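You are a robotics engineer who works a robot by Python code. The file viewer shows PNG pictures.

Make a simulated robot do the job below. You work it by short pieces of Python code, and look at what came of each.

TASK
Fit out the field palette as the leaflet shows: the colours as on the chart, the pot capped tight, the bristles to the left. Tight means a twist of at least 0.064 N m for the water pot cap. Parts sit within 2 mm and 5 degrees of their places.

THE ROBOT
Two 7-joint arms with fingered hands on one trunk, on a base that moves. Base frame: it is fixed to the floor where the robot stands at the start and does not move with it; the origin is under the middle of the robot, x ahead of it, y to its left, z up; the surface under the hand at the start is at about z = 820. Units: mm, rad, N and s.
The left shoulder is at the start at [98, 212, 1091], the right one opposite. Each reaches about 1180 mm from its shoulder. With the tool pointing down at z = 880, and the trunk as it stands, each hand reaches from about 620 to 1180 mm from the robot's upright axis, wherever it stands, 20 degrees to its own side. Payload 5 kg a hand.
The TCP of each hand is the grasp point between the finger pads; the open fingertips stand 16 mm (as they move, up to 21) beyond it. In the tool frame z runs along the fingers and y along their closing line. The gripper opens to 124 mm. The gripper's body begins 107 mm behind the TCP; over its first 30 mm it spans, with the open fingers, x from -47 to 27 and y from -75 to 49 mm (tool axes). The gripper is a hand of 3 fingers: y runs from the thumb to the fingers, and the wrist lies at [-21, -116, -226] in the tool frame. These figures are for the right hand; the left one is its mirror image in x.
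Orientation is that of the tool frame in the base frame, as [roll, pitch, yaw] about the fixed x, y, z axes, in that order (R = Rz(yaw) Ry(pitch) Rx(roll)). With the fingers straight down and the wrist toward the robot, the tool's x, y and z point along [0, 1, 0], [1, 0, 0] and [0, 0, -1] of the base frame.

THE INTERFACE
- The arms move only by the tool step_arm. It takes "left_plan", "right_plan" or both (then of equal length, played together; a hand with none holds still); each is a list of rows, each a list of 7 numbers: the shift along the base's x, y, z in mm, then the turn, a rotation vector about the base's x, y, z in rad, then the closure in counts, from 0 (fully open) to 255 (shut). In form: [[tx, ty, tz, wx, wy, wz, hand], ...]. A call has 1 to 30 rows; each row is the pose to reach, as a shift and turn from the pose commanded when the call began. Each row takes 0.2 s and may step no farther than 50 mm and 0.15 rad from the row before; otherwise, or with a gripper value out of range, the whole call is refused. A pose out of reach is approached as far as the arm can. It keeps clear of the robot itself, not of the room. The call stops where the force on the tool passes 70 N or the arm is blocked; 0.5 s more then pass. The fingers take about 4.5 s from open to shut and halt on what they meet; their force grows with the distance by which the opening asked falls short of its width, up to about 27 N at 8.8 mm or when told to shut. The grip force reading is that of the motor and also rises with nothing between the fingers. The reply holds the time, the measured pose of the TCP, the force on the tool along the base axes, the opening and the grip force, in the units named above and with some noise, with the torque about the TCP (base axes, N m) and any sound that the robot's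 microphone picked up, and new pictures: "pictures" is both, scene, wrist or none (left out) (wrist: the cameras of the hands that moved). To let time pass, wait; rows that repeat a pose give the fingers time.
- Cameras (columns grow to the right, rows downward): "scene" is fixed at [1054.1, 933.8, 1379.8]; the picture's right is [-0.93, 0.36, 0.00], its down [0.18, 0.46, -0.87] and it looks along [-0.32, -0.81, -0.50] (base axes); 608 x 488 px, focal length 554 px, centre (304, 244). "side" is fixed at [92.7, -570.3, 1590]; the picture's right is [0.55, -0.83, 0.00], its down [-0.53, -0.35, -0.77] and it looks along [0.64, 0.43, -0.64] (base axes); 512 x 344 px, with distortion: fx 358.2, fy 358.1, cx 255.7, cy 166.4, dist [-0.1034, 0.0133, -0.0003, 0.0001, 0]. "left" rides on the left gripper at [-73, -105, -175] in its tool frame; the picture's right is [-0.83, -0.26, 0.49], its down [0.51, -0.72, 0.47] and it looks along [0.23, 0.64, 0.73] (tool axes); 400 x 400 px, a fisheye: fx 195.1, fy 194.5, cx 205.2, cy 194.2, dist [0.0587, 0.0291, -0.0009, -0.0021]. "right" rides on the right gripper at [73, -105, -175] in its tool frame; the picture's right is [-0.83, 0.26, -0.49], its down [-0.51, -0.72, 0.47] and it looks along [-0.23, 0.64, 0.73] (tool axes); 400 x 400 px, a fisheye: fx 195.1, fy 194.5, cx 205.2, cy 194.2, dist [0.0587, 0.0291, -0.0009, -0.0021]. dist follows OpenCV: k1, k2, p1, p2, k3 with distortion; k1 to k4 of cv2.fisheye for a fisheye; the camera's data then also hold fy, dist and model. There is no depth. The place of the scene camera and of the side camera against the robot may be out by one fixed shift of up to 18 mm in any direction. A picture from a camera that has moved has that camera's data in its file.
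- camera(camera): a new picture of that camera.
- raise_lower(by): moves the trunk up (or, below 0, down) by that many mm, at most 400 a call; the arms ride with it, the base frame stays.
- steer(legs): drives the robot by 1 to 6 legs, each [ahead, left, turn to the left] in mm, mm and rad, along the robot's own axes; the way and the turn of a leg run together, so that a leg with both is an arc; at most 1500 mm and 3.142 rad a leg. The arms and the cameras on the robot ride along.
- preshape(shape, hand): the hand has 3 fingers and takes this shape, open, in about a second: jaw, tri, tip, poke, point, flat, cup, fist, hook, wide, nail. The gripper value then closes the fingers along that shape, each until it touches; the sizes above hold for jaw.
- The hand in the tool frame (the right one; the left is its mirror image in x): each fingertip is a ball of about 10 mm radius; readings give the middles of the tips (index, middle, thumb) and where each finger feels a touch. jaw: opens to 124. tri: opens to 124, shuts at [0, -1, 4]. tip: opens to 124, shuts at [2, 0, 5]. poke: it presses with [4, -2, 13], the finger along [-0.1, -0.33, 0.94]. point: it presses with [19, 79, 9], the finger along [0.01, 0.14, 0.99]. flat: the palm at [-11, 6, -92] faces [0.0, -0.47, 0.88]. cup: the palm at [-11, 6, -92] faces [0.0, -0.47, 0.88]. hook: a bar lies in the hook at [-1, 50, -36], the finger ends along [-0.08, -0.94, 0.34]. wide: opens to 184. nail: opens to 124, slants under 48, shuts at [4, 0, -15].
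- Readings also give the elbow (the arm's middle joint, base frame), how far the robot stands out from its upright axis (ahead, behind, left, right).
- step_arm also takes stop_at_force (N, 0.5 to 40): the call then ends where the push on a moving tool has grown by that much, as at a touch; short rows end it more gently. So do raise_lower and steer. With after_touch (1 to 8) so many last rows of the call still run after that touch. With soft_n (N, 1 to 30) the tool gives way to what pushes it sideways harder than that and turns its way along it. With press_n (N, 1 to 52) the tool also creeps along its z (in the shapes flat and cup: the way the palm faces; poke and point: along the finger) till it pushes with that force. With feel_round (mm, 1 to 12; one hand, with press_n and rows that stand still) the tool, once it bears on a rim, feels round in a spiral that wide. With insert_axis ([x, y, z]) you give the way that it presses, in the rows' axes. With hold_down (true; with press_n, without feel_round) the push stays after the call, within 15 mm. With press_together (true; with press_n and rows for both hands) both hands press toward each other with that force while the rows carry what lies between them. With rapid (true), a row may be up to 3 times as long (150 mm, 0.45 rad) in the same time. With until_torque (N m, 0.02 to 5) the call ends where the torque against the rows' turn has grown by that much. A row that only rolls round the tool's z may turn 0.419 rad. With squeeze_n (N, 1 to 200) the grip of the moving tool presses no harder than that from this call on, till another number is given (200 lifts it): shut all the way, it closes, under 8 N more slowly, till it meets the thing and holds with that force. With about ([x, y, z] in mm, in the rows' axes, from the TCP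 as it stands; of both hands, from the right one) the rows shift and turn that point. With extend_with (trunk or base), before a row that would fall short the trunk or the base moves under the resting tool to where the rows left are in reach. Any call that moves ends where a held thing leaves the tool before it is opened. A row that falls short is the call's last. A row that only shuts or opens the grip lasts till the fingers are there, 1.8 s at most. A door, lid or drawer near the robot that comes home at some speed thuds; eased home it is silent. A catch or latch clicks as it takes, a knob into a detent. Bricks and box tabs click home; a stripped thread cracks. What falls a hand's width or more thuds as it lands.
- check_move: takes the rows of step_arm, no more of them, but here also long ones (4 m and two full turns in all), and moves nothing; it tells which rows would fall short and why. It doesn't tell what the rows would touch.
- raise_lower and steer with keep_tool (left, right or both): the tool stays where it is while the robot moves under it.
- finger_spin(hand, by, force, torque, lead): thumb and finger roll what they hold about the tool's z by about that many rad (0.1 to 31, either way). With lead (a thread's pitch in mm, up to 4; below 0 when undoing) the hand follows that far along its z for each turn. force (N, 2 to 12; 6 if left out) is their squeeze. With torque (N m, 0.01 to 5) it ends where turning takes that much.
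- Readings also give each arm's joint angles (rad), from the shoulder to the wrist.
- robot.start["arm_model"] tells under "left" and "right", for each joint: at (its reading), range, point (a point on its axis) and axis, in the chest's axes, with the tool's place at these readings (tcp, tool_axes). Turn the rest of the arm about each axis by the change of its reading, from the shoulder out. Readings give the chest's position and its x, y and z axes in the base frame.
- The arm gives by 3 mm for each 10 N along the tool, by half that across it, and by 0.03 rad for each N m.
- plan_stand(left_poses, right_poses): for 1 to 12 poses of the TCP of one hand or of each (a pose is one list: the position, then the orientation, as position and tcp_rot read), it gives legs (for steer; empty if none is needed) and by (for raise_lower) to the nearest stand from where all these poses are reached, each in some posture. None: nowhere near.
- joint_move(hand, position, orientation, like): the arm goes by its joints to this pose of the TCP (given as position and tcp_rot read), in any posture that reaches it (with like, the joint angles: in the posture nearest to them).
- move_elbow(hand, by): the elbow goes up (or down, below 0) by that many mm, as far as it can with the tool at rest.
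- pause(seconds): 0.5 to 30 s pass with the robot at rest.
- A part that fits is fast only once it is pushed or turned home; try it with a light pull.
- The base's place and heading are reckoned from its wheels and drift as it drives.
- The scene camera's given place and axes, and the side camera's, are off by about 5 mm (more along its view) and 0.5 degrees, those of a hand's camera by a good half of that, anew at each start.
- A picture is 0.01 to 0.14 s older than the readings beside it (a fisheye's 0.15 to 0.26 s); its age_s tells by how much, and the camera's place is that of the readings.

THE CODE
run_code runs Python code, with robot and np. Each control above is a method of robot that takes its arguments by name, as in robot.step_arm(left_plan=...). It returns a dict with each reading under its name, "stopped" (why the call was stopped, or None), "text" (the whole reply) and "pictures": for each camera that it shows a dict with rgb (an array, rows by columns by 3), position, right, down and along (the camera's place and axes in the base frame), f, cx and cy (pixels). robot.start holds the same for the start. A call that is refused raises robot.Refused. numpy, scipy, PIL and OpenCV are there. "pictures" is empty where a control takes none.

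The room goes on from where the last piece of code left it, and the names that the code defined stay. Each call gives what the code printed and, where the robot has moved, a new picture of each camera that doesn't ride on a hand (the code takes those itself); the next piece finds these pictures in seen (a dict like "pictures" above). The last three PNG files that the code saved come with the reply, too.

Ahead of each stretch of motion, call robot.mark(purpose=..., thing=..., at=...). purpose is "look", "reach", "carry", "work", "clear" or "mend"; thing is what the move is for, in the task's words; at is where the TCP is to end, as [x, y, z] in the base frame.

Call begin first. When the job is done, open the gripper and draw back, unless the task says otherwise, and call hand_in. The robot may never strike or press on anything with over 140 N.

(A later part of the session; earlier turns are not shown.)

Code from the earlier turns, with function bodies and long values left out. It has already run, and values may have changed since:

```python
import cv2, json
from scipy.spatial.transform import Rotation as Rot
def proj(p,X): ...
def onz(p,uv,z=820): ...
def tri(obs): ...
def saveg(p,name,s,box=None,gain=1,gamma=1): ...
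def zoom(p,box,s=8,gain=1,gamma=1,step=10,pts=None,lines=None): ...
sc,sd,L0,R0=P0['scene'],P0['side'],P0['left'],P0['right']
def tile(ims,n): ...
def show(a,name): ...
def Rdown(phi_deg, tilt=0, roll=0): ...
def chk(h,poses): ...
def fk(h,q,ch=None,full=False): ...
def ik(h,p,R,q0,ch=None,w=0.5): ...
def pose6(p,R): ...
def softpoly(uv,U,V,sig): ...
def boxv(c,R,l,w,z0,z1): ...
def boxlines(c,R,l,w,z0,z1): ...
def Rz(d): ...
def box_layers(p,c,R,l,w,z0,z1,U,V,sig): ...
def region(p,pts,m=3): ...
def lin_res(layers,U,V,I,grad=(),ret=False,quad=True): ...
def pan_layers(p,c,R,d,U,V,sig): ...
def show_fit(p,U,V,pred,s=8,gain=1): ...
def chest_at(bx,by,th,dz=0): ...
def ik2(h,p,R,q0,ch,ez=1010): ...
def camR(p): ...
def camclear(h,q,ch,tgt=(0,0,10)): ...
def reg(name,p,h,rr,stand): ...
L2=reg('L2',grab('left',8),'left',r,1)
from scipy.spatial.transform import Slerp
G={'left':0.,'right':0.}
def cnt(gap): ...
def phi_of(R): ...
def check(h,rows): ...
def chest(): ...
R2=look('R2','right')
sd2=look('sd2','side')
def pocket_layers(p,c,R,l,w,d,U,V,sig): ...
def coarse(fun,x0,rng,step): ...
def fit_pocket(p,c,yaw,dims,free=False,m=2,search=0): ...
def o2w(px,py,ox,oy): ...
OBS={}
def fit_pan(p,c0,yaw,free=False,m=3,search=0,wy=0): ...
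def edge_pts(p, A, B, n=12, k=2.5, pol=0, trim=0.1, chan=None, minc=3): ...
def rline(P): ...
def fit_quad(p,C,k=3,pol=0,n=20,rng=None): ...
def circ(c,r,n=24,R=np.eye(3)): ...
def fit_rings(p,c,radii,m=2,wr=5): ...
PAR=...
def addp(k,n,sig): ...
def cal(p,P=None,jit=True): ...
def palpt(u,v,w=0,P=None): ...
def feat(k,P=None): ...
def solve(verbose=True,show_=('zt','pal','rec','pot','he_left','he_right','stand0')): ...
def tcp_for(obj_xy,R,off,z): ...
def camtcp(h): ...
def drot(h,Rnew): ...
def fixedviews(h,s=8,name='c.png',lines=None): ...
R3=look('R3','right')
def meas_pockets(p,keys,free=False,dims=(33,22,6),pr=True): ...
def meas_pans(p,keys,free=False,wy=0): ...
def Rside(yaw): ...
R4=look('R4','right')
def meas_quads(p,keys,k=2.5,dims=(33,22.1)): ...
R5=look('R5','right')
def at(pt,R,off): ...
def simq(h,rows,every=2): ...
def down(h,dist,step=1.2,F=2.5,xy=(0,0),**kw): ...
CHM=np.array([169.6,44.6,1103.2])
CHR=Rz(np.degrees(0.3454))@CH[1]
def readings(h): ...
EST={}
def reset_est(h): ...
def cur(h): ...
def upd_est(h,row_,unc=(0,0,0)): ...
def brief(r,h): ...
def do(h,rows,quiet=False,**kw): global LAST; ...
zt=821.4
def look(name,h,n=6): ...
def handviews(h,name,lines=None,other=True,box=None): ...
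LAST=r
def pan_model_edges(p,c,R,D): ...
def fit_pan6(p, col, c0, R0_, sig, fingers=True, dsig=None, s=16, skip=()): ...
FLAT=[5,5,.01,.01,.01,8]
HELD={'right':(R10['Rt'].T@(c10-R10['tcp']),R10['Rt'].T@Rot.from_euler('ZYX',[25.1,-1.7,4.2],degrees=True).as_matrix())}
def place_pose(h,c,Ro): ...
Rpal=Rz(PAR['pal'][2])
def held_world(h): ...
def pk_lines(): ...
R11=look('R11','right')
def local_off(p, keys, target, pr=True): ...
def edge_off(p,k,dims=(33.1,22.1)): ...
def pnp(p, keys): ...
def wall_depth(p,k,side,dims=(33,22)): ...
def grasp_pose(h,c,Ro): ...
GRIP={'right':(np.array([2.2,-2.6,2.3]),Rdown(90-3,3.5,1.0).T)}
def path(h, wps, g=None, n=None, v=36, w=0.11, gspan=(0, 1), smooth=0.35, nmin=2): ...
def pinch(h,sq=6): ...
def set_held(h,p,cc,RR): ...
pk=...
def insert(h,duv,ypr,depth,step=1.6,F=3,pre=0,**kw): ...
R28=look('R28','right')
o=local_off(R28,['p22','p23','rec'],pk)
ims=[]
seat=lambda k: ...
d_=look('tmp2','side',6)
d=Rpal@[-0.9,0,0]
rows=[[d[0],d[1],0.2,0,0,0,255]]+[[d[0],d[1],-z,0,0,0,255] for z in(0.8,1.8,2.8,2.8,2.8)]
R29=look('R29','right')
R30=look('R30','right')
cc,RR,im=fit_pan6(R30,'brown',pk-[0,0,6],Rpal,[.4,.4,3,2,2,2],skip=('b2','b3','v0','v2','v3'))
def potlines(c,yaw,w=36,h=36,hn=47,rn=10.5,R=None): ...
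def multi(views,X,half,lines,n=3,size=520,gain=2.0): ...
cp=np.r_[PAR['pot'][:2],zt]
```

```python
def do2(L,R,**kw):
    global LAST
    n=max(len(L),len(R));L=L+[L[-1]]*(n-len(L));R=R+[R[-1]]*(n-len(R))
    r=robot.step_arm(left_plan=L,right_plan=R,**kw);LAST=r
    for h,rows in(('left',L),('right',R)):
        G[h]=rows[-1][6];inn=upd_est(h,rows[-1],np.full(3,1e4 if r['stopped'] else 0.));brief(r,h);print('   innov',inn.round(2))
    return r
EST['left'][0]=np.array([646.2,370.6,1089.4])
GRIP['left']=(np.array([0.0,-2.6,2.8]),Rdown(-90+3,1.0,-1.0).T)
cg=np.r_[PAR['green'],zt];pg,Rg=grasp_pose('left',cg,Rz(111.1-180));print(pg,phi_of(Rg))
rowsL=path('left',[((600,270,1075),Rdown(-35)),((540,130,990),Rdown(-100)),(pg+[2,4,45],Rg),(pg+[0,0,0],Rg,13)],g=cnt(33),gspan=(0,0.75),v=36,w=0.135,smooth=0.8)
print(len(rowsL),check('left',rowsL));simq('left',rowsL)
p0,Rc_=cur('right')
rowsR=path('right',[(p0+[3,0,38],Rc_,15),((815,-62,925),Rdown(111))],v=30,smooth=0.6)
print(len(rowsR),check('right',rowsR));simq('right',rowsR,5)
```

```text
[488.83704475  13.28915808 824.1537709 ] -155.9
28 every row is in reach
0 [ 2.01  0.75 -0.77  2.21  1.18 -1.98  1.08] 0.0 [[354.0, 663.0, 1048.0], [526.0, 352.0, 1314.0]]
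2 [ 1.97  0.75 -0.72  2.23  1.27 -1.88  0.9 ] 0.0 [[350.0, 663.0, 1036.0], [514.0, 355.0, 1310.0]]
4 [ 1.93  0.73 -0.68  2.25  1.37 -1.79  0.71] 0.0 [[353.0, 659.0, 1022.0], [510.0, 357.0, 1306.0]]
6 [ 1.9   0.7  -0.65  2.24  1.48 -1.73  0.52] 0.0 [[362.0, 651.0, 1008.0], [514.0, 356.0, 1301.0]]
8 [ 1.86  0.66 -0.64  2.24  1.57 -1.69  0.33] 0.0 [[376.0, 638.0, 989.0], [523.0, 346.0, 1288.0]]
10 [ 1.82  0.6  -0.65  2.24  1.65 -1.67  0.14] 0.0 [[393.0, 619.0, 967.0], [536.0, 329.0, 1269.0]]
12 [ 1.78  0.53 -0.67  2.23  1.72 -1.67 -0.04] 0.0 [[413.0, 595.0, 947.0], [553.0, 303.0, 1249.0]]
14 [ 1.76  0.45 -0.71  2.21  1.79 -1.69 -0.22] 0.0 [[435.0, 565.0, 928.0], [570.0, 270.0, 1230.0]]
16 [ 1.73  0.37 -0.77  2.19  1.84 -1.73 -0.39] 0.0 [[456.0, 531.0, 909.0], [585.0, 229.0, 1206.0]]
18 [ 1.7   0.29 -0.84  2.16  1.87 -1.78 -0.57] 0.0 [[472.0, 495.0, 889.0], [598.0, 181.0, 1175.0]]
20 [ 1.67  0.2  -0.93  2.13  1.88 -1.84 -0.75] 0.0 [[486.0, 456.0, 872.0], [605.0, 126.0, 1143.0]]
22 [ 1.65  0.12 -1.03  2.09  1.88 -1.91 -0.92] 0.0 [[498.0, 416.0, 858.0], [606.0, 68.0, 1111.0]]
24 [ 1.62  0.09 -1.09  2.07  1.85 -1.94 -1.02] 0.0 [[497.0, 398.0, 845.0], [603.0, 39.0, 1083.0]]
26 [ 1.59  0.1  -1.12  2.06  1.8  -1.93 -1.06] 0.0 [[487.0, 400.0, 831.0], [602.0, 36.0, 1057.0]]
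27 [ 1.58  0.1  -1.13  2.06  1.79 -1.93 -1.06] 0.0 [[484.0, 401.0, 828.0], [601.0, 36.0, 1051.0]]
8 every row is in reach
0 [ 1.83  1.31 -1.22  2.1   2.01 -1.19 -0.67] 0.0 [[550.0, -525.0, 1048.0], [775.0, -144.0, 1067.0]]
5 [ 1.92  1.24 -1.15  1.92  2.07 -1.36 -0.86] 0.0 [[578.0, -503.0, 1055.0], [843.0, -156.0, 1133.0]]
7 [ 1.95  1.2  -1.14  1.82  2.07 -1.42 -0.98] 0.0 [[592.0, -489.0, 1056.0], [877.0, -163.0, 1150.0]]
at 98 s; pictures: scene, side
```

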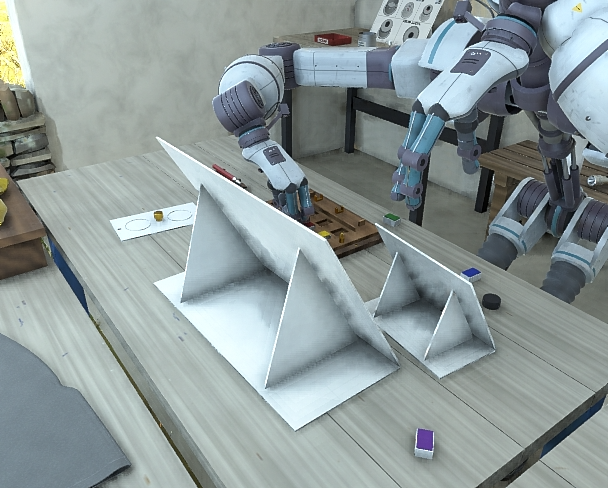

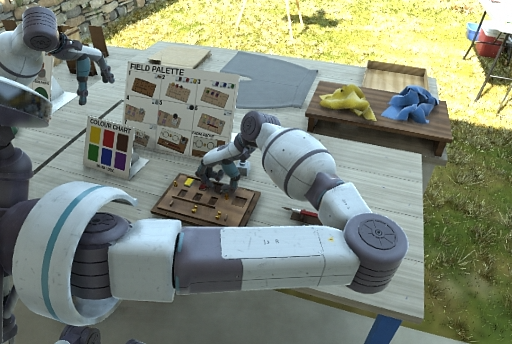

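```python
def quadpts(a,b,c,d,n=14):
    a,b,c,d=[np.array(x,float) for x in(a,b,c,d)];t=np.linspace(0,1,n)
    return np.array([(a*(1-s)+b*s)*(1-u)+(d*(1-s)+c*s)*u for s in t for u in t])
leafTL=tri([(cal(sc),(326,239.5)),(cal(L2),(170.3,138.3)),(cal(R3),(364.5,119))]);print(leafTL)
chTR=tri([(cal(sc),(376,223.5)),(cal(L2),(313,229.5)),(cal(R4),(294.5,134))]);print(chTR)
flask=tri([(cal(R3),(268,38)),(cal(R4),(281,49)),(cal(R2),(280,66))]);print('flask top',flask, 'cup',onz(cal(L2),(107,313),821),'flask base',onz(cal(R3),(250,61),821))
leaf2=tri([(cal(R3),(340,91)),(cal(sd2),(57,41)),(cal(R4),(316,134))]);print(leaf2)
OB={'chart':quadpts((548,442,821),(595,256,821),chTR[0],(632,456,974)),'leaf':quadpts((706,419,821),(823,22,821),(960,61,1088),leafTL[0],20)}
def clear(h,q,ch):
    P,R,pts=fk(h,q,ch,True);a=pts[4]-pts[5];a/=np.linalg.norm(a);sg=1 if h=='right' else -1
    S=[('elbow',pts[3],65),('fa0',pts[4],55),('wrist',pts[5],52)]+[('fa',pts[5]+a*s,r_) for s,r_ in((100,72),(150,85),(200,85),(250,65))]+[('ua',pts[2]+(pts[3]-pts[2])*t,55) for t in(.3,.6)]
    S+=[('cam',P+R@[73*sg,-105,-175],25),('palm',P+R@[-8*sg,-25,-140],45),('kn',P+R@[-5*sg,30,-95],35),('pip',P+R@[0,52,-45],20),('th',P+R@[5*sg,-50,-65],25)]
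    out={}
    for n,O in OB.items(): out[n]=min((round(np.linalg.norm(O-c,axis=1).min()-r_),k) for k,c,r_ in S)
    out['table']=min((round(c[2]-r_-821),k) for k,c,r_ in S[:-2])
    return out
def simseq(h,q,wps,ch=None,n=8):
    ch=ch or [CHM,CHR];P,R=fk(h,q,ch)
    for name,(p1,R1_) in wps:
        sl=Slerp([0,1],Rot.from_matrix([R,R1_]));worst={};em=0
        for t in np.linspace(0,1,n+1)[1:]:
            q,e=ik(h,P+(np.array(p1)-P)*t,sl(t).as_matrix(),q,ch,w=3);em=max(em,e)
            for k,v in clear(h,q,ch).items(): worst[k]=min(worst.get(k,(999,'')),v)
        P,R=np.array(p1,float),R1_
        print(name,q.round(2),round(em,1),fk(h,q,ch,True)[2][3].round(0),worst,camclear(h,q,ch)[0])
    return q
qL=np.array(LAST['left_joint angles']);P,R=fk('left',qL,[CHM,CHR])
q1,e,pts=ik2('left',P,R,qL,[CHM,CHR],1300);print(q1.round(2),e,pts[3])
Rpk=Rdown(-72.5,4);pz=lambda k,z:(np.r_[feat(k)[:2],z],Rpk)
W=[('a',((600,270,1075),Rdown(-35))),('b',((540,130,990),Rdown(-100))),('green',(pg,Rg)),('up',(pg+[0,0,50],Rg)),('p21',pz('p21',840)),('blue',((466,258,824),Rdown(-76))),('p22',pz('p22',840)),('c',((560,150,1010),Rdown(-65))),('d',((600,450,1010),Rdown(-45))),('e',((735,570,950),Rdown(-32))),('purple',((749,553,824),Rdown(-32))),('e',((735,570,950),Rdown(-32))),('d',((600,450,1010),Rdown(-45))),('c',((560,150,1010),Rdown(-65))),('p23',pz('p23',840)),('cap',((482,334,835),Rdown(-80))),('pot',((695,-122,885),Rdown(-75)))]
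_=simseq('left',q1,W)
```

```text
(array([ 849.07155863,  458.35704866, 1084.86473648]), [array([-0.6,  0.1]), array([0.1, 0.6]), array([ 0.3, -0.2])])
(array([670.15787397, 257.26596526, 972.18059696]), [array([ 0.5, -0.1]), array([0.1, 1.3]), array([0.5, 1.4])])
flask top (array([ 317.07555787, 1291.19702249, 1010.7594508 ]), [array([ 0. , -0.4]), array([ 0.5, -0. ]), array([-0.6,  0.4])]) cup [504.18048371 914.80374019 821.        ] flask base [ 324.60997176 1272.13243889  821.        ]
(array([ 816.5893628 ,  881.02963403, 1082.34870666]), [array([0.9, 0.6]), array([-2.6,  3.2]), array([2.1, 1.7])])
[ 2.92  0.92 -1.85  2.2   1.48 -1.37  1.28] 0.0019381711229395678 [ 222.62704399  670.51149748 1293.48458342]
a [ 2.76  0.96 -1.69  2.24  1.82 -1.04  0.37] 0.0 [ 229.  687. 1250.] {'chart': (131, 'pip'), 'leaf': (156, 'pip'), 'table': (294, 'ua')} (-35, 101)
b [ 2.42  0.68 -1.51  2.2   2.2  -1.09 -0.64] 0.0 [ 383.  635. 1181.] {'chart': (128, 'pip'), 'leaf': (233, 'pip'), 'table': (229, 'kn')} (43, 98)
green [ 2.17  0.22 -1.64  2.06  2.12 -1.34 -1.3 ] 0.0 [ 537.  474. 1076.] {'chart': (38, 'fa'), 'leaf': (176, 'fa'), 'table': (63, 'kn')} (83, 68)
up [ 2.22  0.22 -1.57  2.07  2.2  -1.37 -1.27] 0.0 [ 537.  474. 1104.] {'chart': (42, 'fa'), 'leaf': (178, 'fa'), 'table': (69, 'kn')} (85, 65)
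p21 [ 2.38  0.42 -1.79  2.11  1.59 -0.78  0.08] 0.0 [ 478.  553. 1163.] {'chart': (63, 'fa'), 'leaf': (170, 'pip'), 'table': (77, 'kn')} (-22, 105)
blue [ 2.35  1.13 -1.87  2.48  1.76 -0.82 -0.46] 0.0 [ 191.  722. 1118.] {'chart': (76, 'fa'), 'leaf': (181, 'pip'), 'table': (63, 'kn')} (12, 106)
p22 [ 2.36  0.31 -1.77  2.05  1.56 -0.79  0.14] 0.0 [ 509.  511. 1161.] {'chart': (64, 'fa'), 'leaf': (174, 'kn'), 'table': (65, 'kn')} (-26, 104)
c [ 2.55  0.78 -1.58  2.3   1.89 -0.94  0.05] 0.0 [ 329.  659. 1218.] {'chart': (84, 'fa'), 'leaf': (182, 'pip'), 'table': (98, 'kn')} (-14, 106)
d [ 2.51  1.23 -1.61  2.06  1.97 -1.13 -0.31] 0.0 [ 137.  725. 1150.] {'chart': (62, 'pip'), 'leaf': (155, 'pip'), 'table': (243, 'ua')} (24, 104)
e [ 2.4   1.08 -1.67  1.66  1.9  -1.03 -0.38] 0.0 [ 211.  716. 1140.] {'chart': (56, 'pip'), 'leaf': (67, 'pip'), 'table': (189, 'kn')} (23, 104)
purple [ 2.26  1.05 -1.74  1.67  1.82 -0.84 -0.39] 0.0 [ 230.  715. 1101.] {'chart': (70, 'cam'), 'leaf': (71, 'kn'), 'table': (63, 'kn')} (10, 107)
e [ 2.4   1.08 -1.67  1.66  1.9  -1.03 -0.38] 0.0 [ 211.  716. 1140.] {'chart': (77, 'cam'), 'leaf': (71, 'kn'), 'table': (79, 'kn')} (23, 104)
d [ 2.51  1.23 -1.61  2.06  1.97 -1.13 -0.31] 0.0 [ 137.  725. 1149.] {'chart': (56, 'pip'), 'leaf': (67, 'pip'), 'table': (196, 'kn')} (24, 104)
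c [ 2.55  0.78 -1.58  2.3   1.89 -0.94  0.05] 0.0 [ 329.  659. 1218.] {'chart': (64, 'pip'), 'leaf': (169, 'pip'), 'table': (246, 'ua')} (-14, 106)
p23 [ 2.36  0.2  -1.76  1.97  1.55 -0.79  0.18] 0.0 [ 535.  466. 1162.] {'chart': (70, 'fa'), 'leaf': (181, 'fa'), 'table': (77, 'kn')} (-30, 103)
cap [ 2.31  1.24 -1.78  2.35  1.97 -0.98 -0.8 ] 0.0 [ 139.  728. 1106.] {'chart': (66, 'fa'), 'leaf': (182, 'kn'), 'table': (74, 'kn')} (42, 98)
pot [ 2.38  0.09 -1.71  1.81  1.69 -0.77  0.06] 0.0 [ 556.  414. 1174.] {'chart': (73, 'th'), 'leaf': (178, 'fa'), 'table': (80, 'kn')} (-22, 105)
at 98 s; pictures: none, as the robot has not moved
```

```python
robot.mark(purpose='clear',thing='brown pan',at=[815,-62,925])
r=do('right',rowsR)
R31=look('R31','right');saveg(R31,'r.png',3,None,1.9)
q=cal(R31);u=proj(q,feat('p12')).astype(int)
show(zoom(q,(u[0]-55,u[1]-50,u[0]+45,u[1]+60),9,2.6,lines=seat('p11')+seat('p12')+seat('p13')),'a.png')
robot.mark(purpose='reach',thing='green pan',at=[float(v) for v in pg])
r=robot.preshape(shape='nail',hand='left');LAST=r
r=robot.move_elbow(hand='left',by=235);LAST=r;upd_est('left',[0]*7,np.full(3,.3));brief(r,'left');print(r['text'].split('\n')[-1])
rowsL=path('left',[((600,270,1075),Rdown(-35)),((540,130,990),Rdown(-100)),(pg+[2,4,45],Rg),(pg+[0,0,0],Rg,13)],g=cnt(33),gspan=(0,0.75),v=36,w=0.135,smooth=0.8)
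print(len(rowsL),check('left',rowsL));simq('left',rowsL,4)
```

```text
right t 99.8 stop: None pos [815.8, -61.9, 924.7] phi 111.00 z [-0.002 -0.003 -1.   ] F [0.8, -0.2, 0.8] T [0.01, 0.05, 0.03] gap 28.1 gf 0.0
   tips [[3.7, 23.1, -13.9], [-13.1, -4.0, -57.2], [2.4, -25.1, -17.1]] q [1.943, 1.199, -1.131, 1.815, 2.068, -1.428, -0.977] elbow [591.4, -488.9, 1056.7] chest [169.1, 45.1, 1103.7]
    {"right joints allow a turn about the tool's z of": [3.665, -2.269]}
   EST [815.16 -62.12 925.06] phi 111.00 [-0.001 -0.001 -1.   ] cam [815.2 -62.9 925.7] fk [815.1 -62.8 923.2]
   innov [ 0.51 -0.38  0.18]
left t 103.6 stop: None pos [646.7, 371.3, 1088.1] phi 19.72 z [-0.001 -0.    -1.   ] F [-0.5, 0.3, 0.6] T [-0.03, -0.01, 0.01] gap 116.5 gf 0.1
   tips [[-0.5, 70.9, 2.5], [13.1, -3.8, -56.1], [-0.4, -72.7, 2.1]] q [2.868, 0.925, -1.792, 2.196, 1.464, -1.4, 1.279] elbow [227.2, 674.3, 1281.3] chest [169.3, 45.4, 1103.3]
   EST [ 646.7   371.28 1088.63] phi 19.73 [ 0.001  0.001 -1.   ] cam [ 646.9  371.5 1088.7] fk [ 646.5  371.2 1088.5]
chest axes: [[0.7622, 0.2743, -0.5864], [-0.3388, 0.9409, -0.0002], [0.5516, 0.1988, 0.8101]]
28 every row is in reach
0 [ 2.86  0.93 -1.78  2.21  1.47 -1.37  1.23] 0.0 [[226.0, 677.0, 1279.0], [526.0, 353.0, 1313.0]]
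4 [ 2.79  0.97 -1.7   2.25  1.63 -1.15  0.75] 0.0 [[220.0, 688.0, 1254.0], [511.0, 358.0, 1306.0]]
8 [ 2.67  0.95 -1.61  2.24  1.86 -1.03  0.23] 0.0 [[248.0, 689.0, 1231.0], [523.0, 346.0, 1288.0]]
12 [ 2.51  0.83 -1.53  2.23  2.06 -1.03 -0.26] 0.0 [[313.0, 672.0, 1201.0], [553.0, 303.0, 1249.0]]
16 [ 2.37  0.65 -1.48  2.19  2.18 -1.13 -0.68] 0.0 [[399.0, 629.0, 1164.0], [585.0, 229.0, 1206.0]]
20 [ 2.25  0.41 -1.51  2.13  2.2  -1.27 -1.03] 0.0 [[485.0, 552.0, 1119.0], [605.0, 126.0, 1143.0]]
24 [ 2.18  0.22 -1.57  2.07  2.15 -1.39 -1.27] 0.0 [[535.0, 477.0, 1082.0], [603.0, 39.0, 1083.0]]
27 [ 2.14  0.22 -1.61  2.06  2.1  -1.36 -1.28] 0.0 [[536.0, 474.0, 1064.0], [601.0, 36.0, 1051.0]]
at 104 s; pictures: scene, side, r.png, a.png
```

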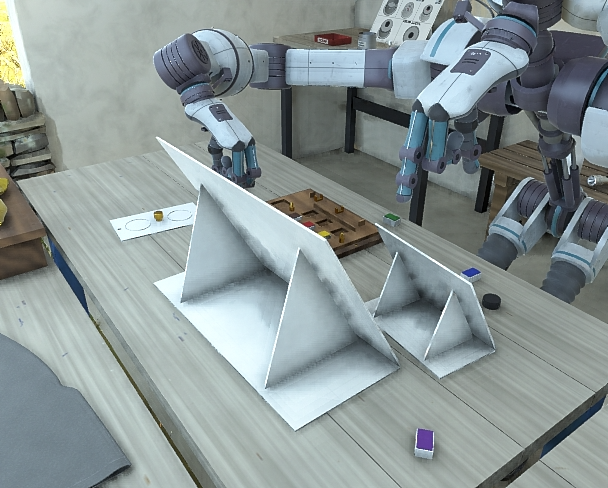

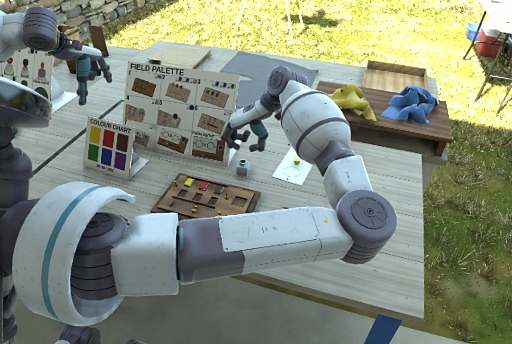

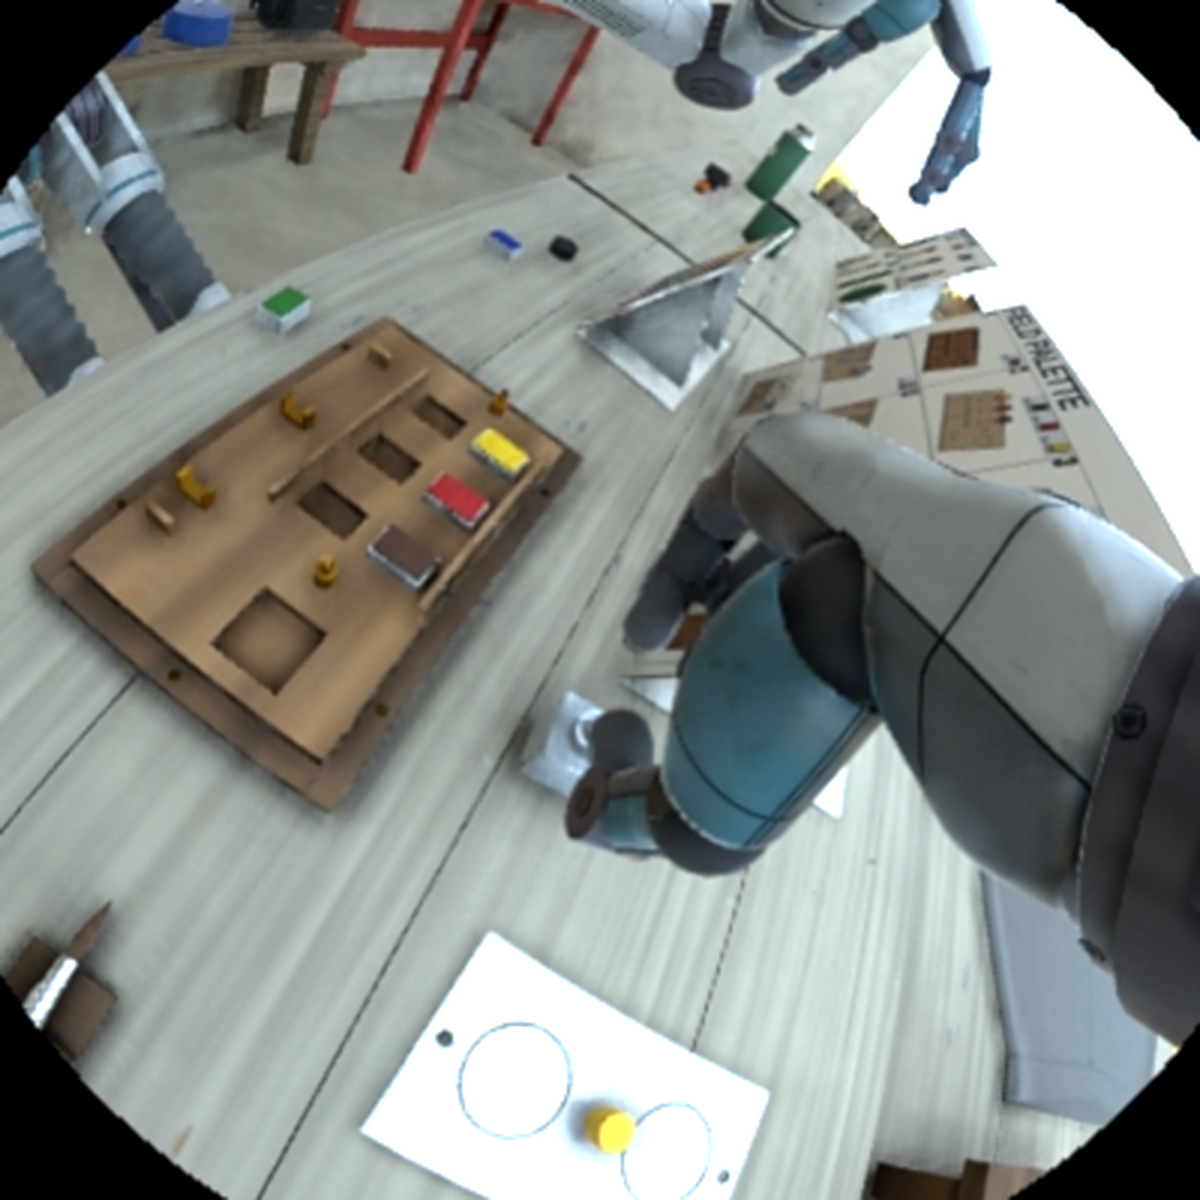

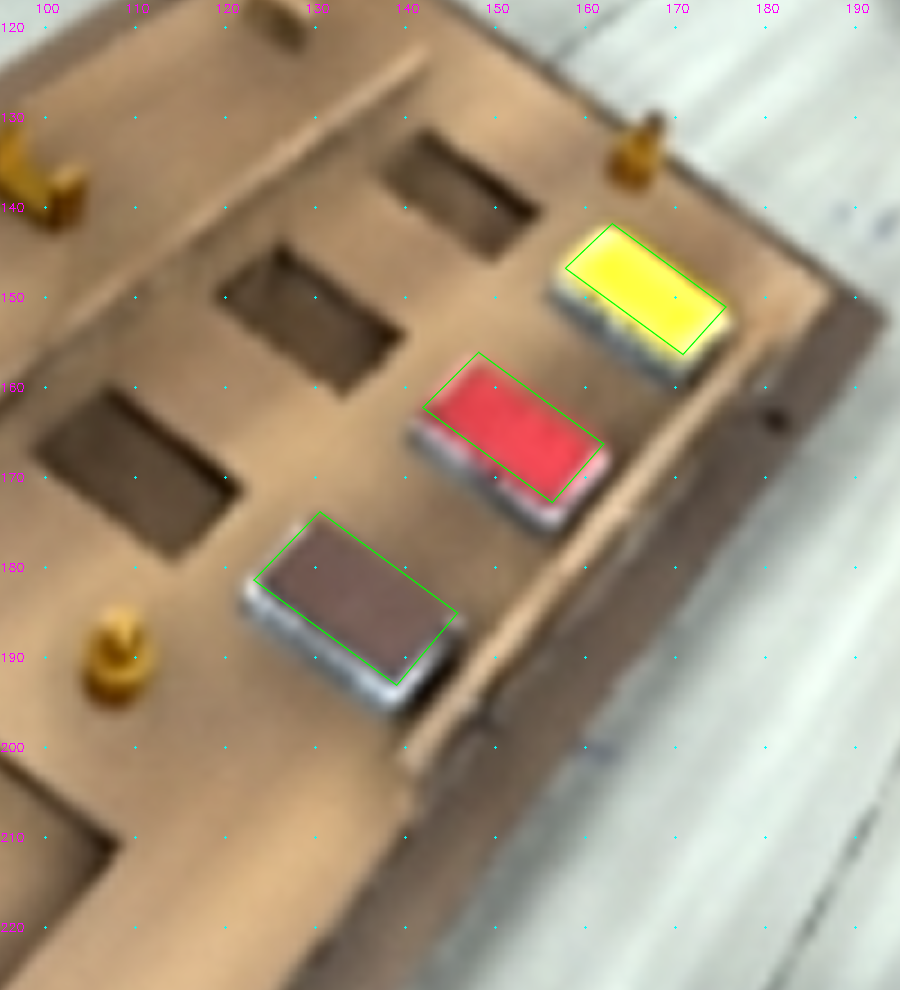

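```python
r=do('left',rowsL)
L10=handviews('left','L10',boxlines(cg,Rz(111.1),32,21,0,14))
fixedviews('left',lines=boxlines(cg,Rz(111.1),32,21,0,14))
```

```text
left t 112.0 stop: None pos [488.3, 12.0, 824.6] phi -155.79 z [ 0.006  0.021 -1.   ] F [-0.4, 0.1, 0.4] T [0.0, -0.01, 0.02] gap 33.3 gf 0.1
   tips [[-3.8, 25.7, -15.5], [13.3, -3.9, -57.0], [-3.1, -27.6, -17.7]] q [2.037, 0.218, -1.52, 2.066, 2.037, -1.454, -1.229] elbow [530.3, 471.1, 1018.4] chest [169.3, 45.1, 1103.1]
    {"left joints allow a turn about the tool's z of": [2.269, -1.745]}
   EST [488.72  12.44 824.37] phi -155.85 [ 0.008  0.021 -1.   ] cam [488.9  11.  824.6] fk [488.5  12.6 824.5]
   innov [-0.24 -1.78  0.46]
at 112 s; pictures: scene, side, a.png, c.png
```

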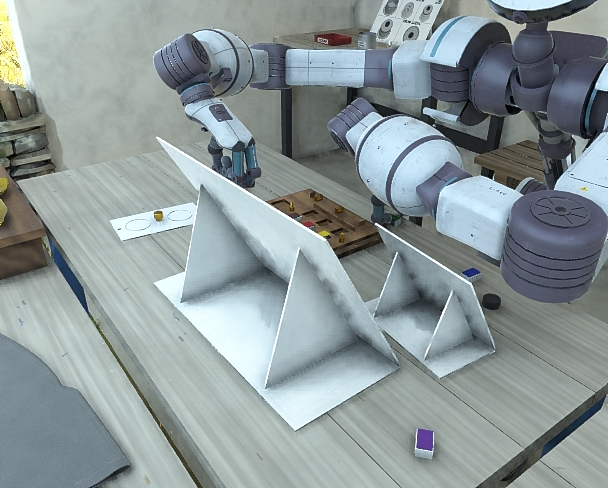

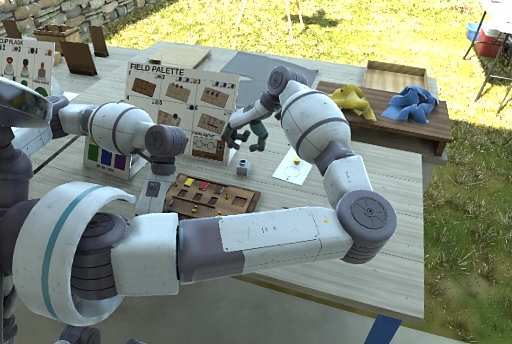

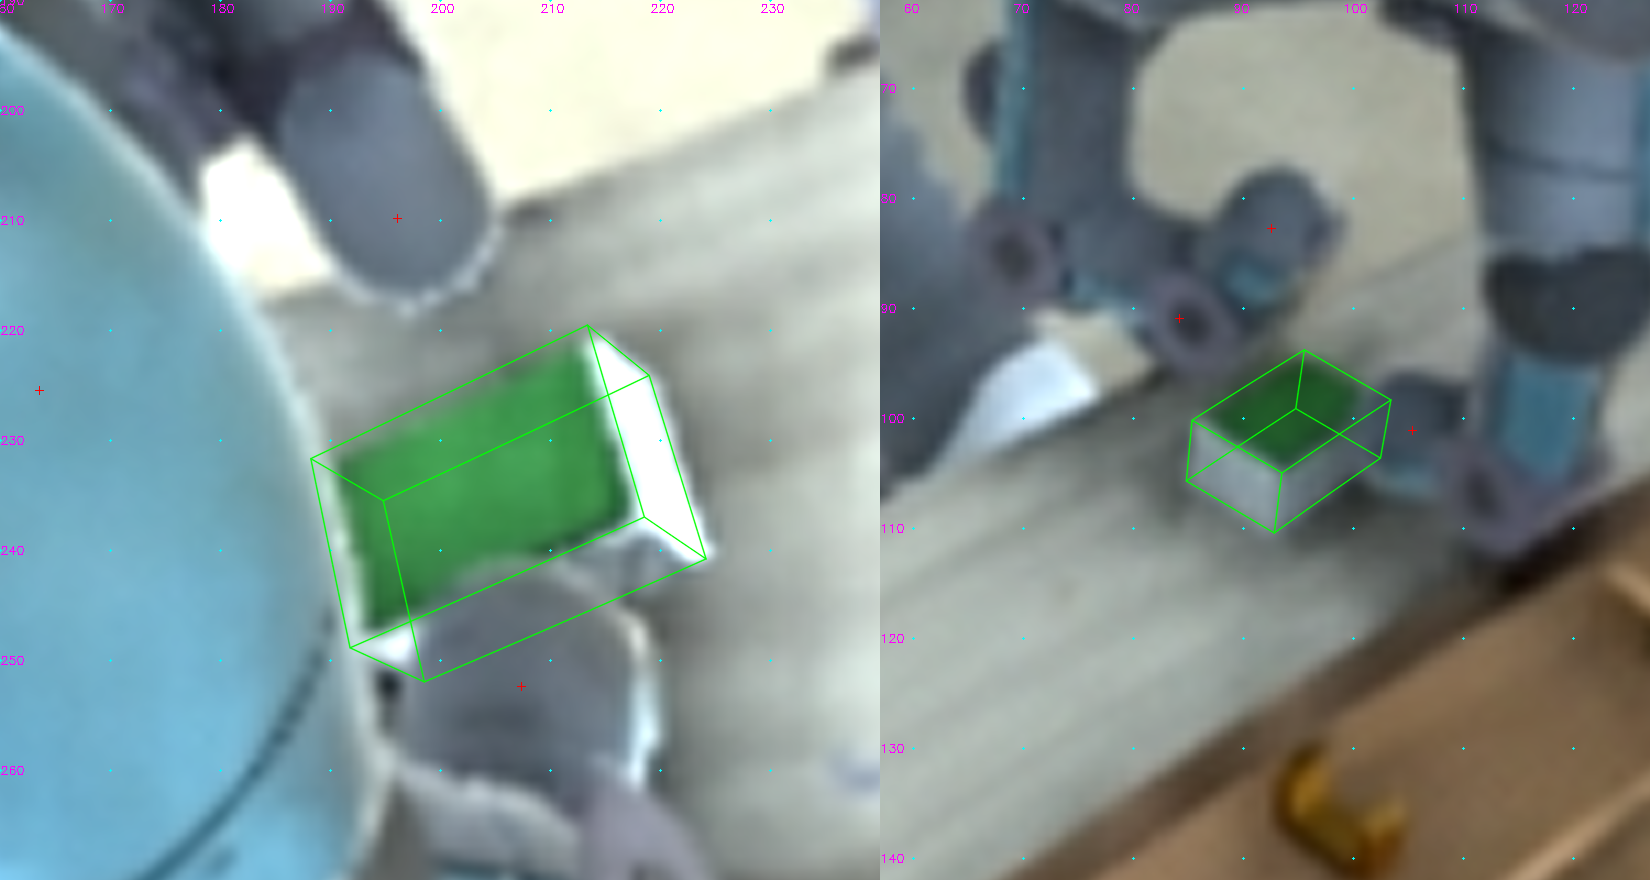

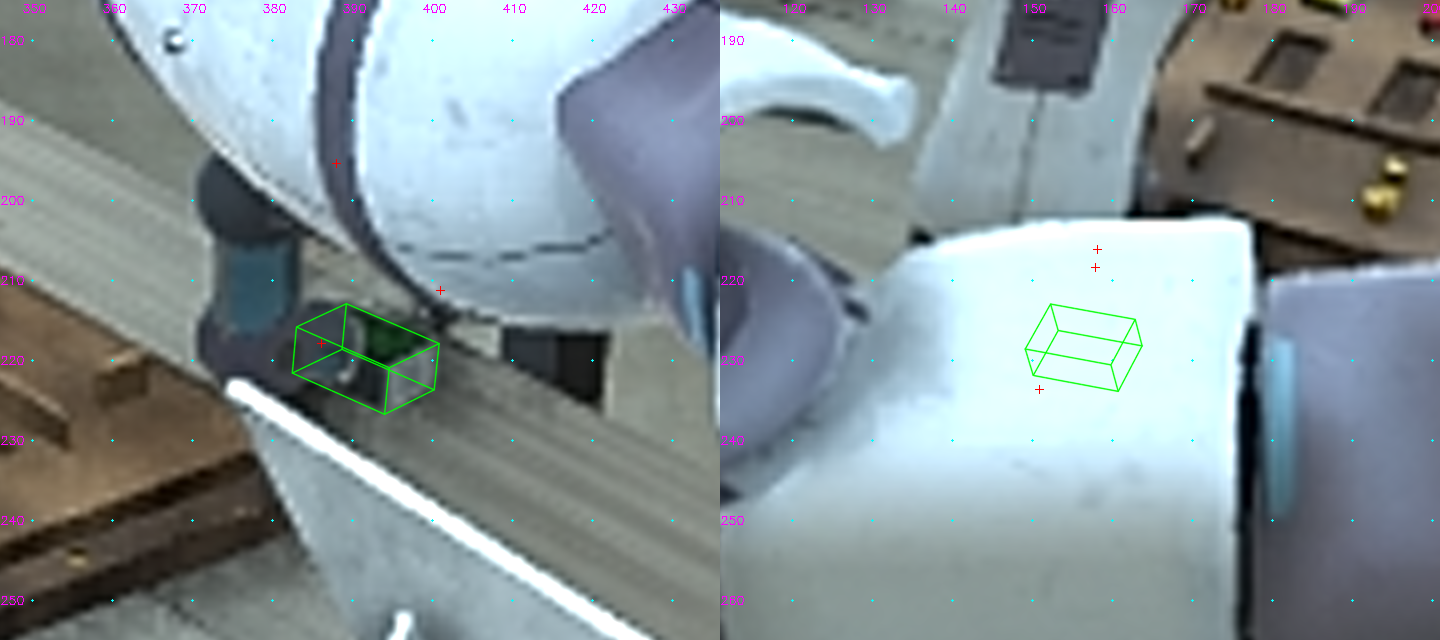

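```python
print(clear('left',np.array(LAST['left_joint angles']),[CHM,CHR]))
c_,R_,im0=fit_pan6(L10,'green',cg,Rz(111.1-180),FLAT,s=14);OBS[('L10','green')]=proj(cal(L10),c_+[0,0,14.8])
if pinch('left',7):
    L11=look('L11','left');c_,R_,im0=fit_pan6(L11,'green',cg,Rz(111.1-180),[3,3,.2,2,1,4],s=14);set_held('left',L11,c_,R_)
    print(HELD['left'][0],Rot.from_matrix(R_).as_euler('ZYX',degrees=True))
    HELD['left']=(HELD['left'][0]+[0,0.4,0.2],Rdown(-90+3.8,4,-1.8).T)
    pk=feat('p21');p0,Rc_=cur('left');pe,Re=place_pose('left',pk+[0,0,6],Rpal)
    robot.mark(purpose='carry',thing='green pan',at=[float(v) for v in pe-[0,0,11]])
    rows=path('left',[(p0+[0,0,38],Rz(4)@Rc_,12),(pe+[-3,-1,26],Re),(pe,Re,8)],v=24,w=0.11,smooth=0.8)
    print(len(rows),check('left',rows))
    r=do('left',rows)
    L12=look('L12','left')
    show(zoom(cal(L12),(150,130,320,300),6,2.4,lines=pk_lines()),'a.png')
    cc,RR,im=fit_pan6(L12,'green',*held_world('left'),[2,1,.5,3,3,2],s=14);show(np.hstack([im0,im]),'b.png')
    o=local_off(L12,['p22','p23','rec'],pk);edge_off(L12,'p21')
    print('pan rel. pocket',Rpal.T@(cc-pk-o),Rot.from_matrix(Rpal.T@RR).as_euler('ZYX',degrees=True))
    R32=look('R32','right');q=cal(R32);u=proj(q,pk).astype(int)
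    show(zoom(q,(u[0]-25,u[1]-25,u[0]+25,u[1]+25),16,2.6,step=5,lines=boxlines(cc,RR,32,21,0,14)+pk_lines()),'c.png')
```

```text
{'chart': (22, 'fa'), 'leaf': (165, 'fa'), 'table': (63, 'kn')}
L10 green d [-0.44  0.79 -0.    0.    0.   -0.55] D  {'p0': (8, -0.84), 'p1': (7, -0.56), 'b1': (2, 0.06), 'v1': (1, 0.29), 'p2': (10, -0.05), 'b2': (11, -0.02), 'v2': (4, -0.38), 'p3': (17, -0.01), 'v3': (4, -0.17)}
left t 113.9 stop: None pos [488.9, 12.6, 827.3] phi -155.68 z [ 0.01  0.02 -1.  ] F [-0.5, 0.2, 3.1] T [0.03, -0.02, -0.01] gap 13.0 gf 7.0
   tips [[-5.8, 15.0, -14.1], [12.9, -5.2, -64.6], [-2.9, -20.6, -16.5]] q [2.039, 0.218, -1.518, 2.068, 2.039, -1.454, -1.227] elbow [530.3, 471.1, 1018.4] chest [169.1, 45.1, 1103.1]
    {'left_mean force': [-0.24, -0.05, 0.78], 'left_touch': [[-1.0, 8.2, -6.7], None, [0.0, -13.4, -6.4]], 'right_mean force': [-0.01, -0.11, 0.06], "left joints allow a turn about the tool's z of": [2.269, -1.745]}
   EST [488.75  12.5  824.93] phi -155.79 [ 0.009  0.021 -1.   ] cam [488.7  12.7 824.8] fk [488.   12.6 826.2]
   innov [0.09 0.2  1.7 ]
width 21.6 contact z [831.5, 831.6]
L11 green d [-0.43  0.8  -0.1   1.91  0.59  0.16] D  {'p0': (10, -0.31), 'p1': (1, -0.37), 'b1': (3, 0.04), 'p2': (10, -0.08), 'b2': (11, -0.05), 'v2': (4, 0.01), 'p3': (9, 0.0), 'v3': (4, -0.18)}
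[-1.05821849 -3.80978079  3.71601749] [-68.73057992   0.5884276    1.91542116]
21 every row is in reach
left t 118.5 stop: None pos [631.8, 38.6, 847.8] phi -71.80 z [-0.054  0.061 -0.997] F [-0.2, -0.7, -0.3] T [-0.03, 0.01, 0.01] gap 12.8 gf 7.1
   tips [[-5.8, 15.0, -14.1], [13.0, -4.3, -69.3], [-2.7, -20.9, -15.7]] q [2.22, 0.433, -1.613, 2.091, 1.562, -0.958, 0.073] elbow [479.3, 558.4, 1098.3] chest [169.3, 44.6, 1102.2]
    {'left_touch': [[-0.7, 8.0, -6.5], None, [0.8, -13.9, -7.2]], "left joints allow a turn about the tool's z of": [3.142, -2.618]}
   EST [631.09  38.12 849.01] phi -71.79 [-0.053  0.058 -0.997] cam [630.1  37.6 848.4] fk [630.9  39.1 850.4]
   innov [-0.19 -0.   -1.33]
L12 green d [ 0.42  0.34 -0.37  6.26 -0.63  1.1 ] D  {'p0': (10, -0.08), 'p1': (2, -0.33), 'b1': (4, -0.08), 'p2': (10, 0.03), 'b2': (11, -0.06), 'v2': (1, 0.73), 'p3': (11, -0.11), 'v3': (4, 0.03)}
   p22 [ 3.5  -0.94] [45.4 27.5 34.2 20.3] [0.52, 0.41, 0.19, 0.47]
   p23 [1.06 1.59] [24.7 30.1 44.4 21.1] [0.18, 0.48, 0.27, 0.2]
   rec [6.27 5.05] [25.1 72.4 78.9 36.9] [0.29, 1.27, -1.0, 0.21]
   p21 right(v) [1.06]
   p21 far(u) [-0.15]
   p21 left(v) [-0.34, 0.31, 0.61, 0.48]
   p21 near(u) [-0.2, -0.39, -0.27, -0.44, -0.53, -0.4]
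pan rel. pocket [-2.51417475  0.66280653  5.22625385] [ 0.97507245 -0.64200582  6.36204023]
at 119 s; pictures: scene, side, a.png, b.png, c.png
```

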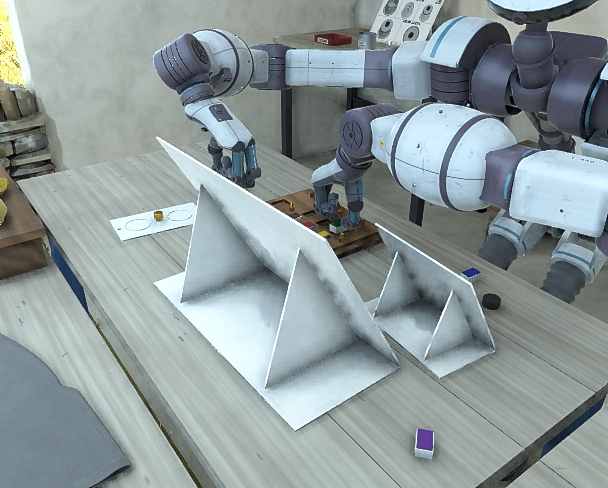

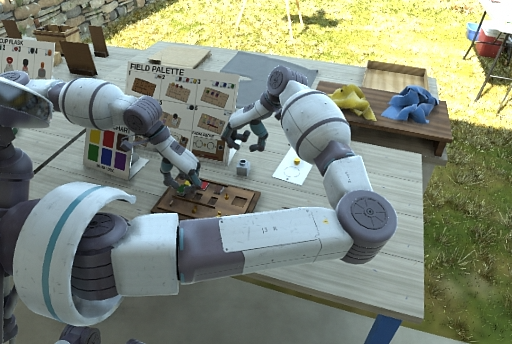

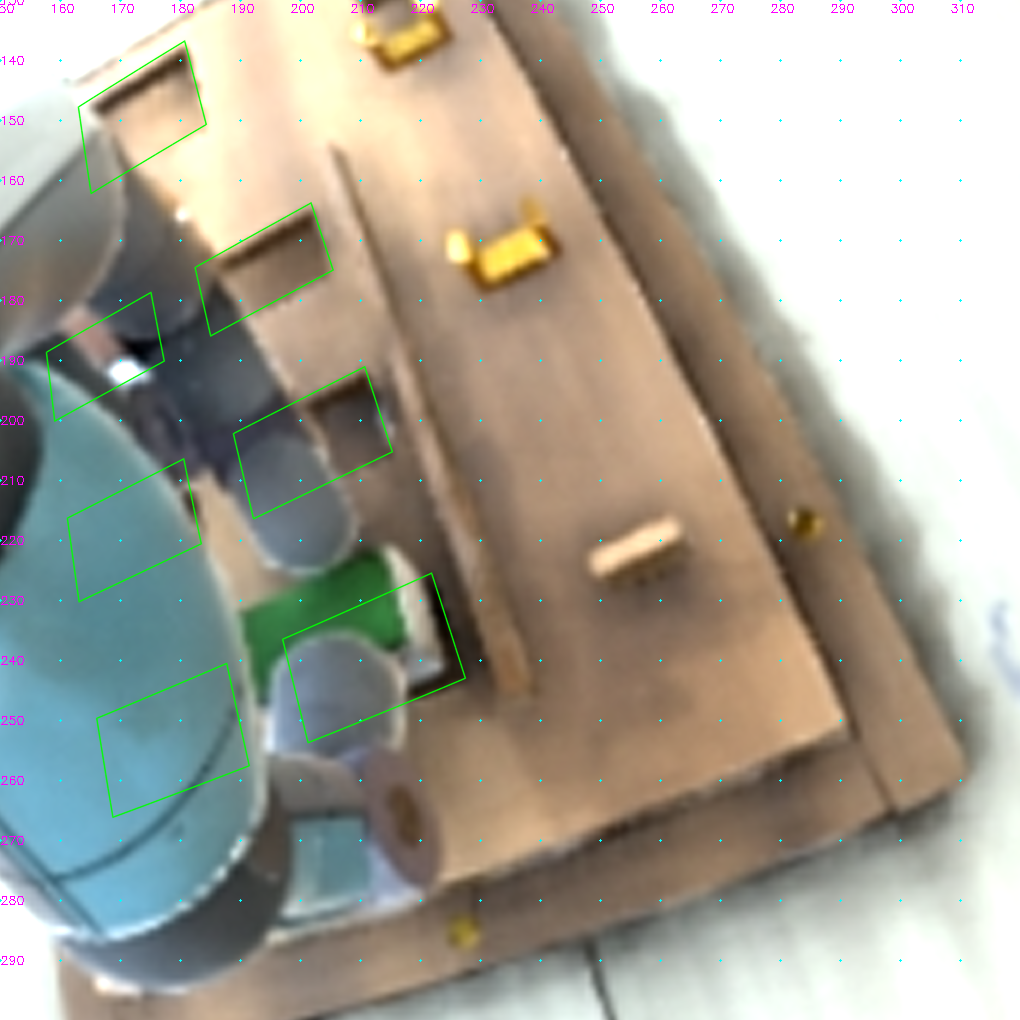

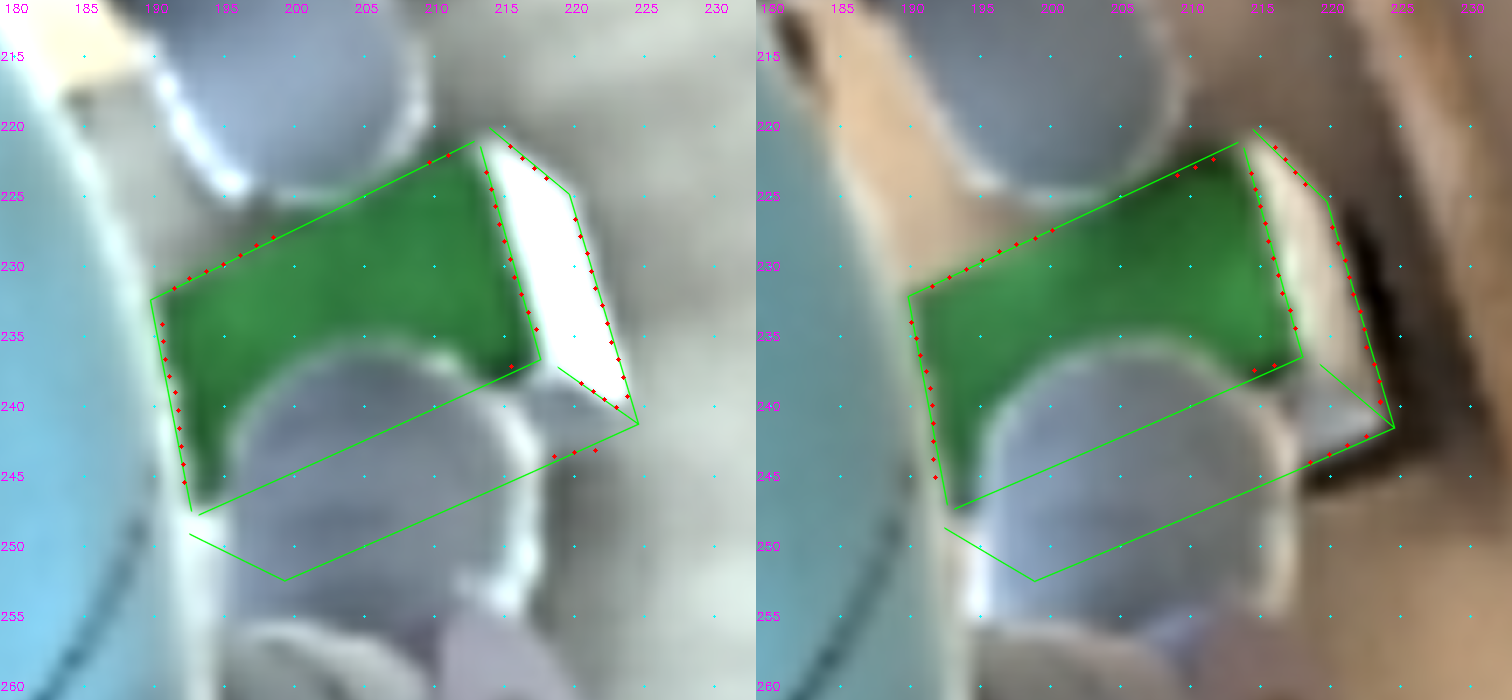

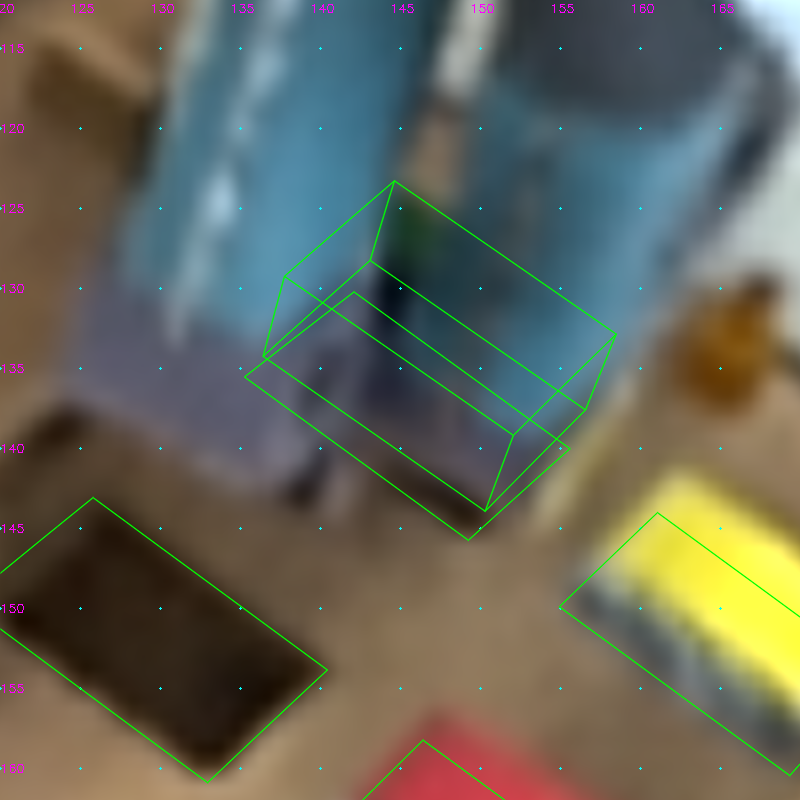

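```python
for k in('p22','p23','rec'): OBS.pop(('L12',k),None)
HM={'left':np.zeros((400,400),np.uint8)}
cv2.fillPoly(HM['left'],[np.array([(0,190),(150,138),(170,147),(175,162),(191,180),(204,198),(212,214),(219,220),(222,226),(225,241),(219,245),(227,278),(195,292),(160,297),(0,400)])],1)
HM['right']=np.roll(HM['left'][:,::-1],(-2,12),(0,1)).copy()
def vis_off(p,keys,target,mask=None,pr=True):
    q=cal(p);Rp=Rz(PAR['pal'][2]);M=HM[p['hand']] if mask is None else mask;S=[[],[]];Wt=[[],[]]
    for k in keys:
        C=boxv(feat(k),Rp,*((38,38) if k=='rec' else (33,22)),0,0)[[0,4,6,2]]
        for i,n in enumerate(['right','far','left','near']):
            e=edge_pts(q,C[i],C[(i+1)%4],14,2.0,-1,0.1,minc=3);ax=1-i%2
            e=e[M[e[:,1].round().astype(int),e[:,0].round().astype(int)]==0]
            if len(e)<2: continue
            v=[float((Rp.T@(onz(q,x[:2],C[0,2])-C[i]))[ax]) for x in e]
            if pr: print('  ',k,n,len(v),'%.2f +- %.2f'%(np.median(v),np.std(v)),'contrast %.0f'%e[:,2].mean())
            S[ax].append(np.median(v));Wt[ax].append(min(len(v),5)/(30+np.linalg.norm((C[i]+C[(i+1)%4])/2-target))**2/(0.04+np.var(v)))
    return Rp@np.array([np.average(S[0],weights=Wt[0]),np.average(S[1],weights=Wt[1]),0])
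o=vis_off(L12,['p21','p22','p23','rec'],pk);print(Rpal.T@o)
print('pan rel. pocket',Rpal.T@(cc-pk-o),Rot.from_matrix(Rpal.T@RR).as_euler('ZYX',degrees=True))
print(L12['Rt'].T@(cc-L12['tcp']))
print(Rpal.T@vis_off(R11,['p11','p21','p22','p12'],feat('p11')))
```

```text
p21 left 4 0.47 +- 0.16 contrast 14
   p21 near 13 -0.43 +- 0.11 contrast 7
   p22 right 4 1.39 +- 0.06 contrast 20
   p22 left 3 0.76 +- 0.29 contrast 6
   p22 near 14 0.35 +- 0.54 contrast 10
   p23 right 12 1.77 +- 0.22 contrast 28
   p23 left 9 1.25 +- 0.29 contrast 11
   p23 near 14 0.16 +- 0.19 contrast 14
   rec right 11 2.46 +- 0.30 contrast 39
   rec left 5 2.02 +- 0.64 contrast 9
   rec near 14 -0.41 +- 0.23 contrast 26
[-0.35066203  0.80151598  0.        ]
pan rel. pocket [ 0.71804913 -0.43852501  5.22625385] [ 0.97507245 -0.64200582  6.36204023]
[-0.60296761 -3.69603684  4.28879839]
   p11 near 14 -0.69 +- 0.16 contrast 10
   p21 right 14 -0.34 +- 0.25 contrast 12
   p21 far 14 0.09 +- 0.26 contrast 13
   p21 left 14 -0.57 +- 0.14 contrast 18
   p21 near 14 0.21 +- 0.12 contrast 11
   p22 right 14 -0.09 +- 0.09 contrast 16
   p22 far 14 0.24 +- 0.06 contrast 18
   p22 left 14 -0.18 +- 0.30 contrast 11
   p22 near 14 0.26 +- 0.11 contrast 10
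   p12 right 14 0.02 +- 0.10 contrast 18
   p12 far 2 -0.25 +- 0.13 contrast 6
   p12 left 5 -0.45 +- 0.20 contrast 7
   p12 near 14 -0.15 +- 0.11 contrast 16
[-0.19025525 -0.29468854  0.        ]
at 119 s; pictures: none, as the robot has not moved
```

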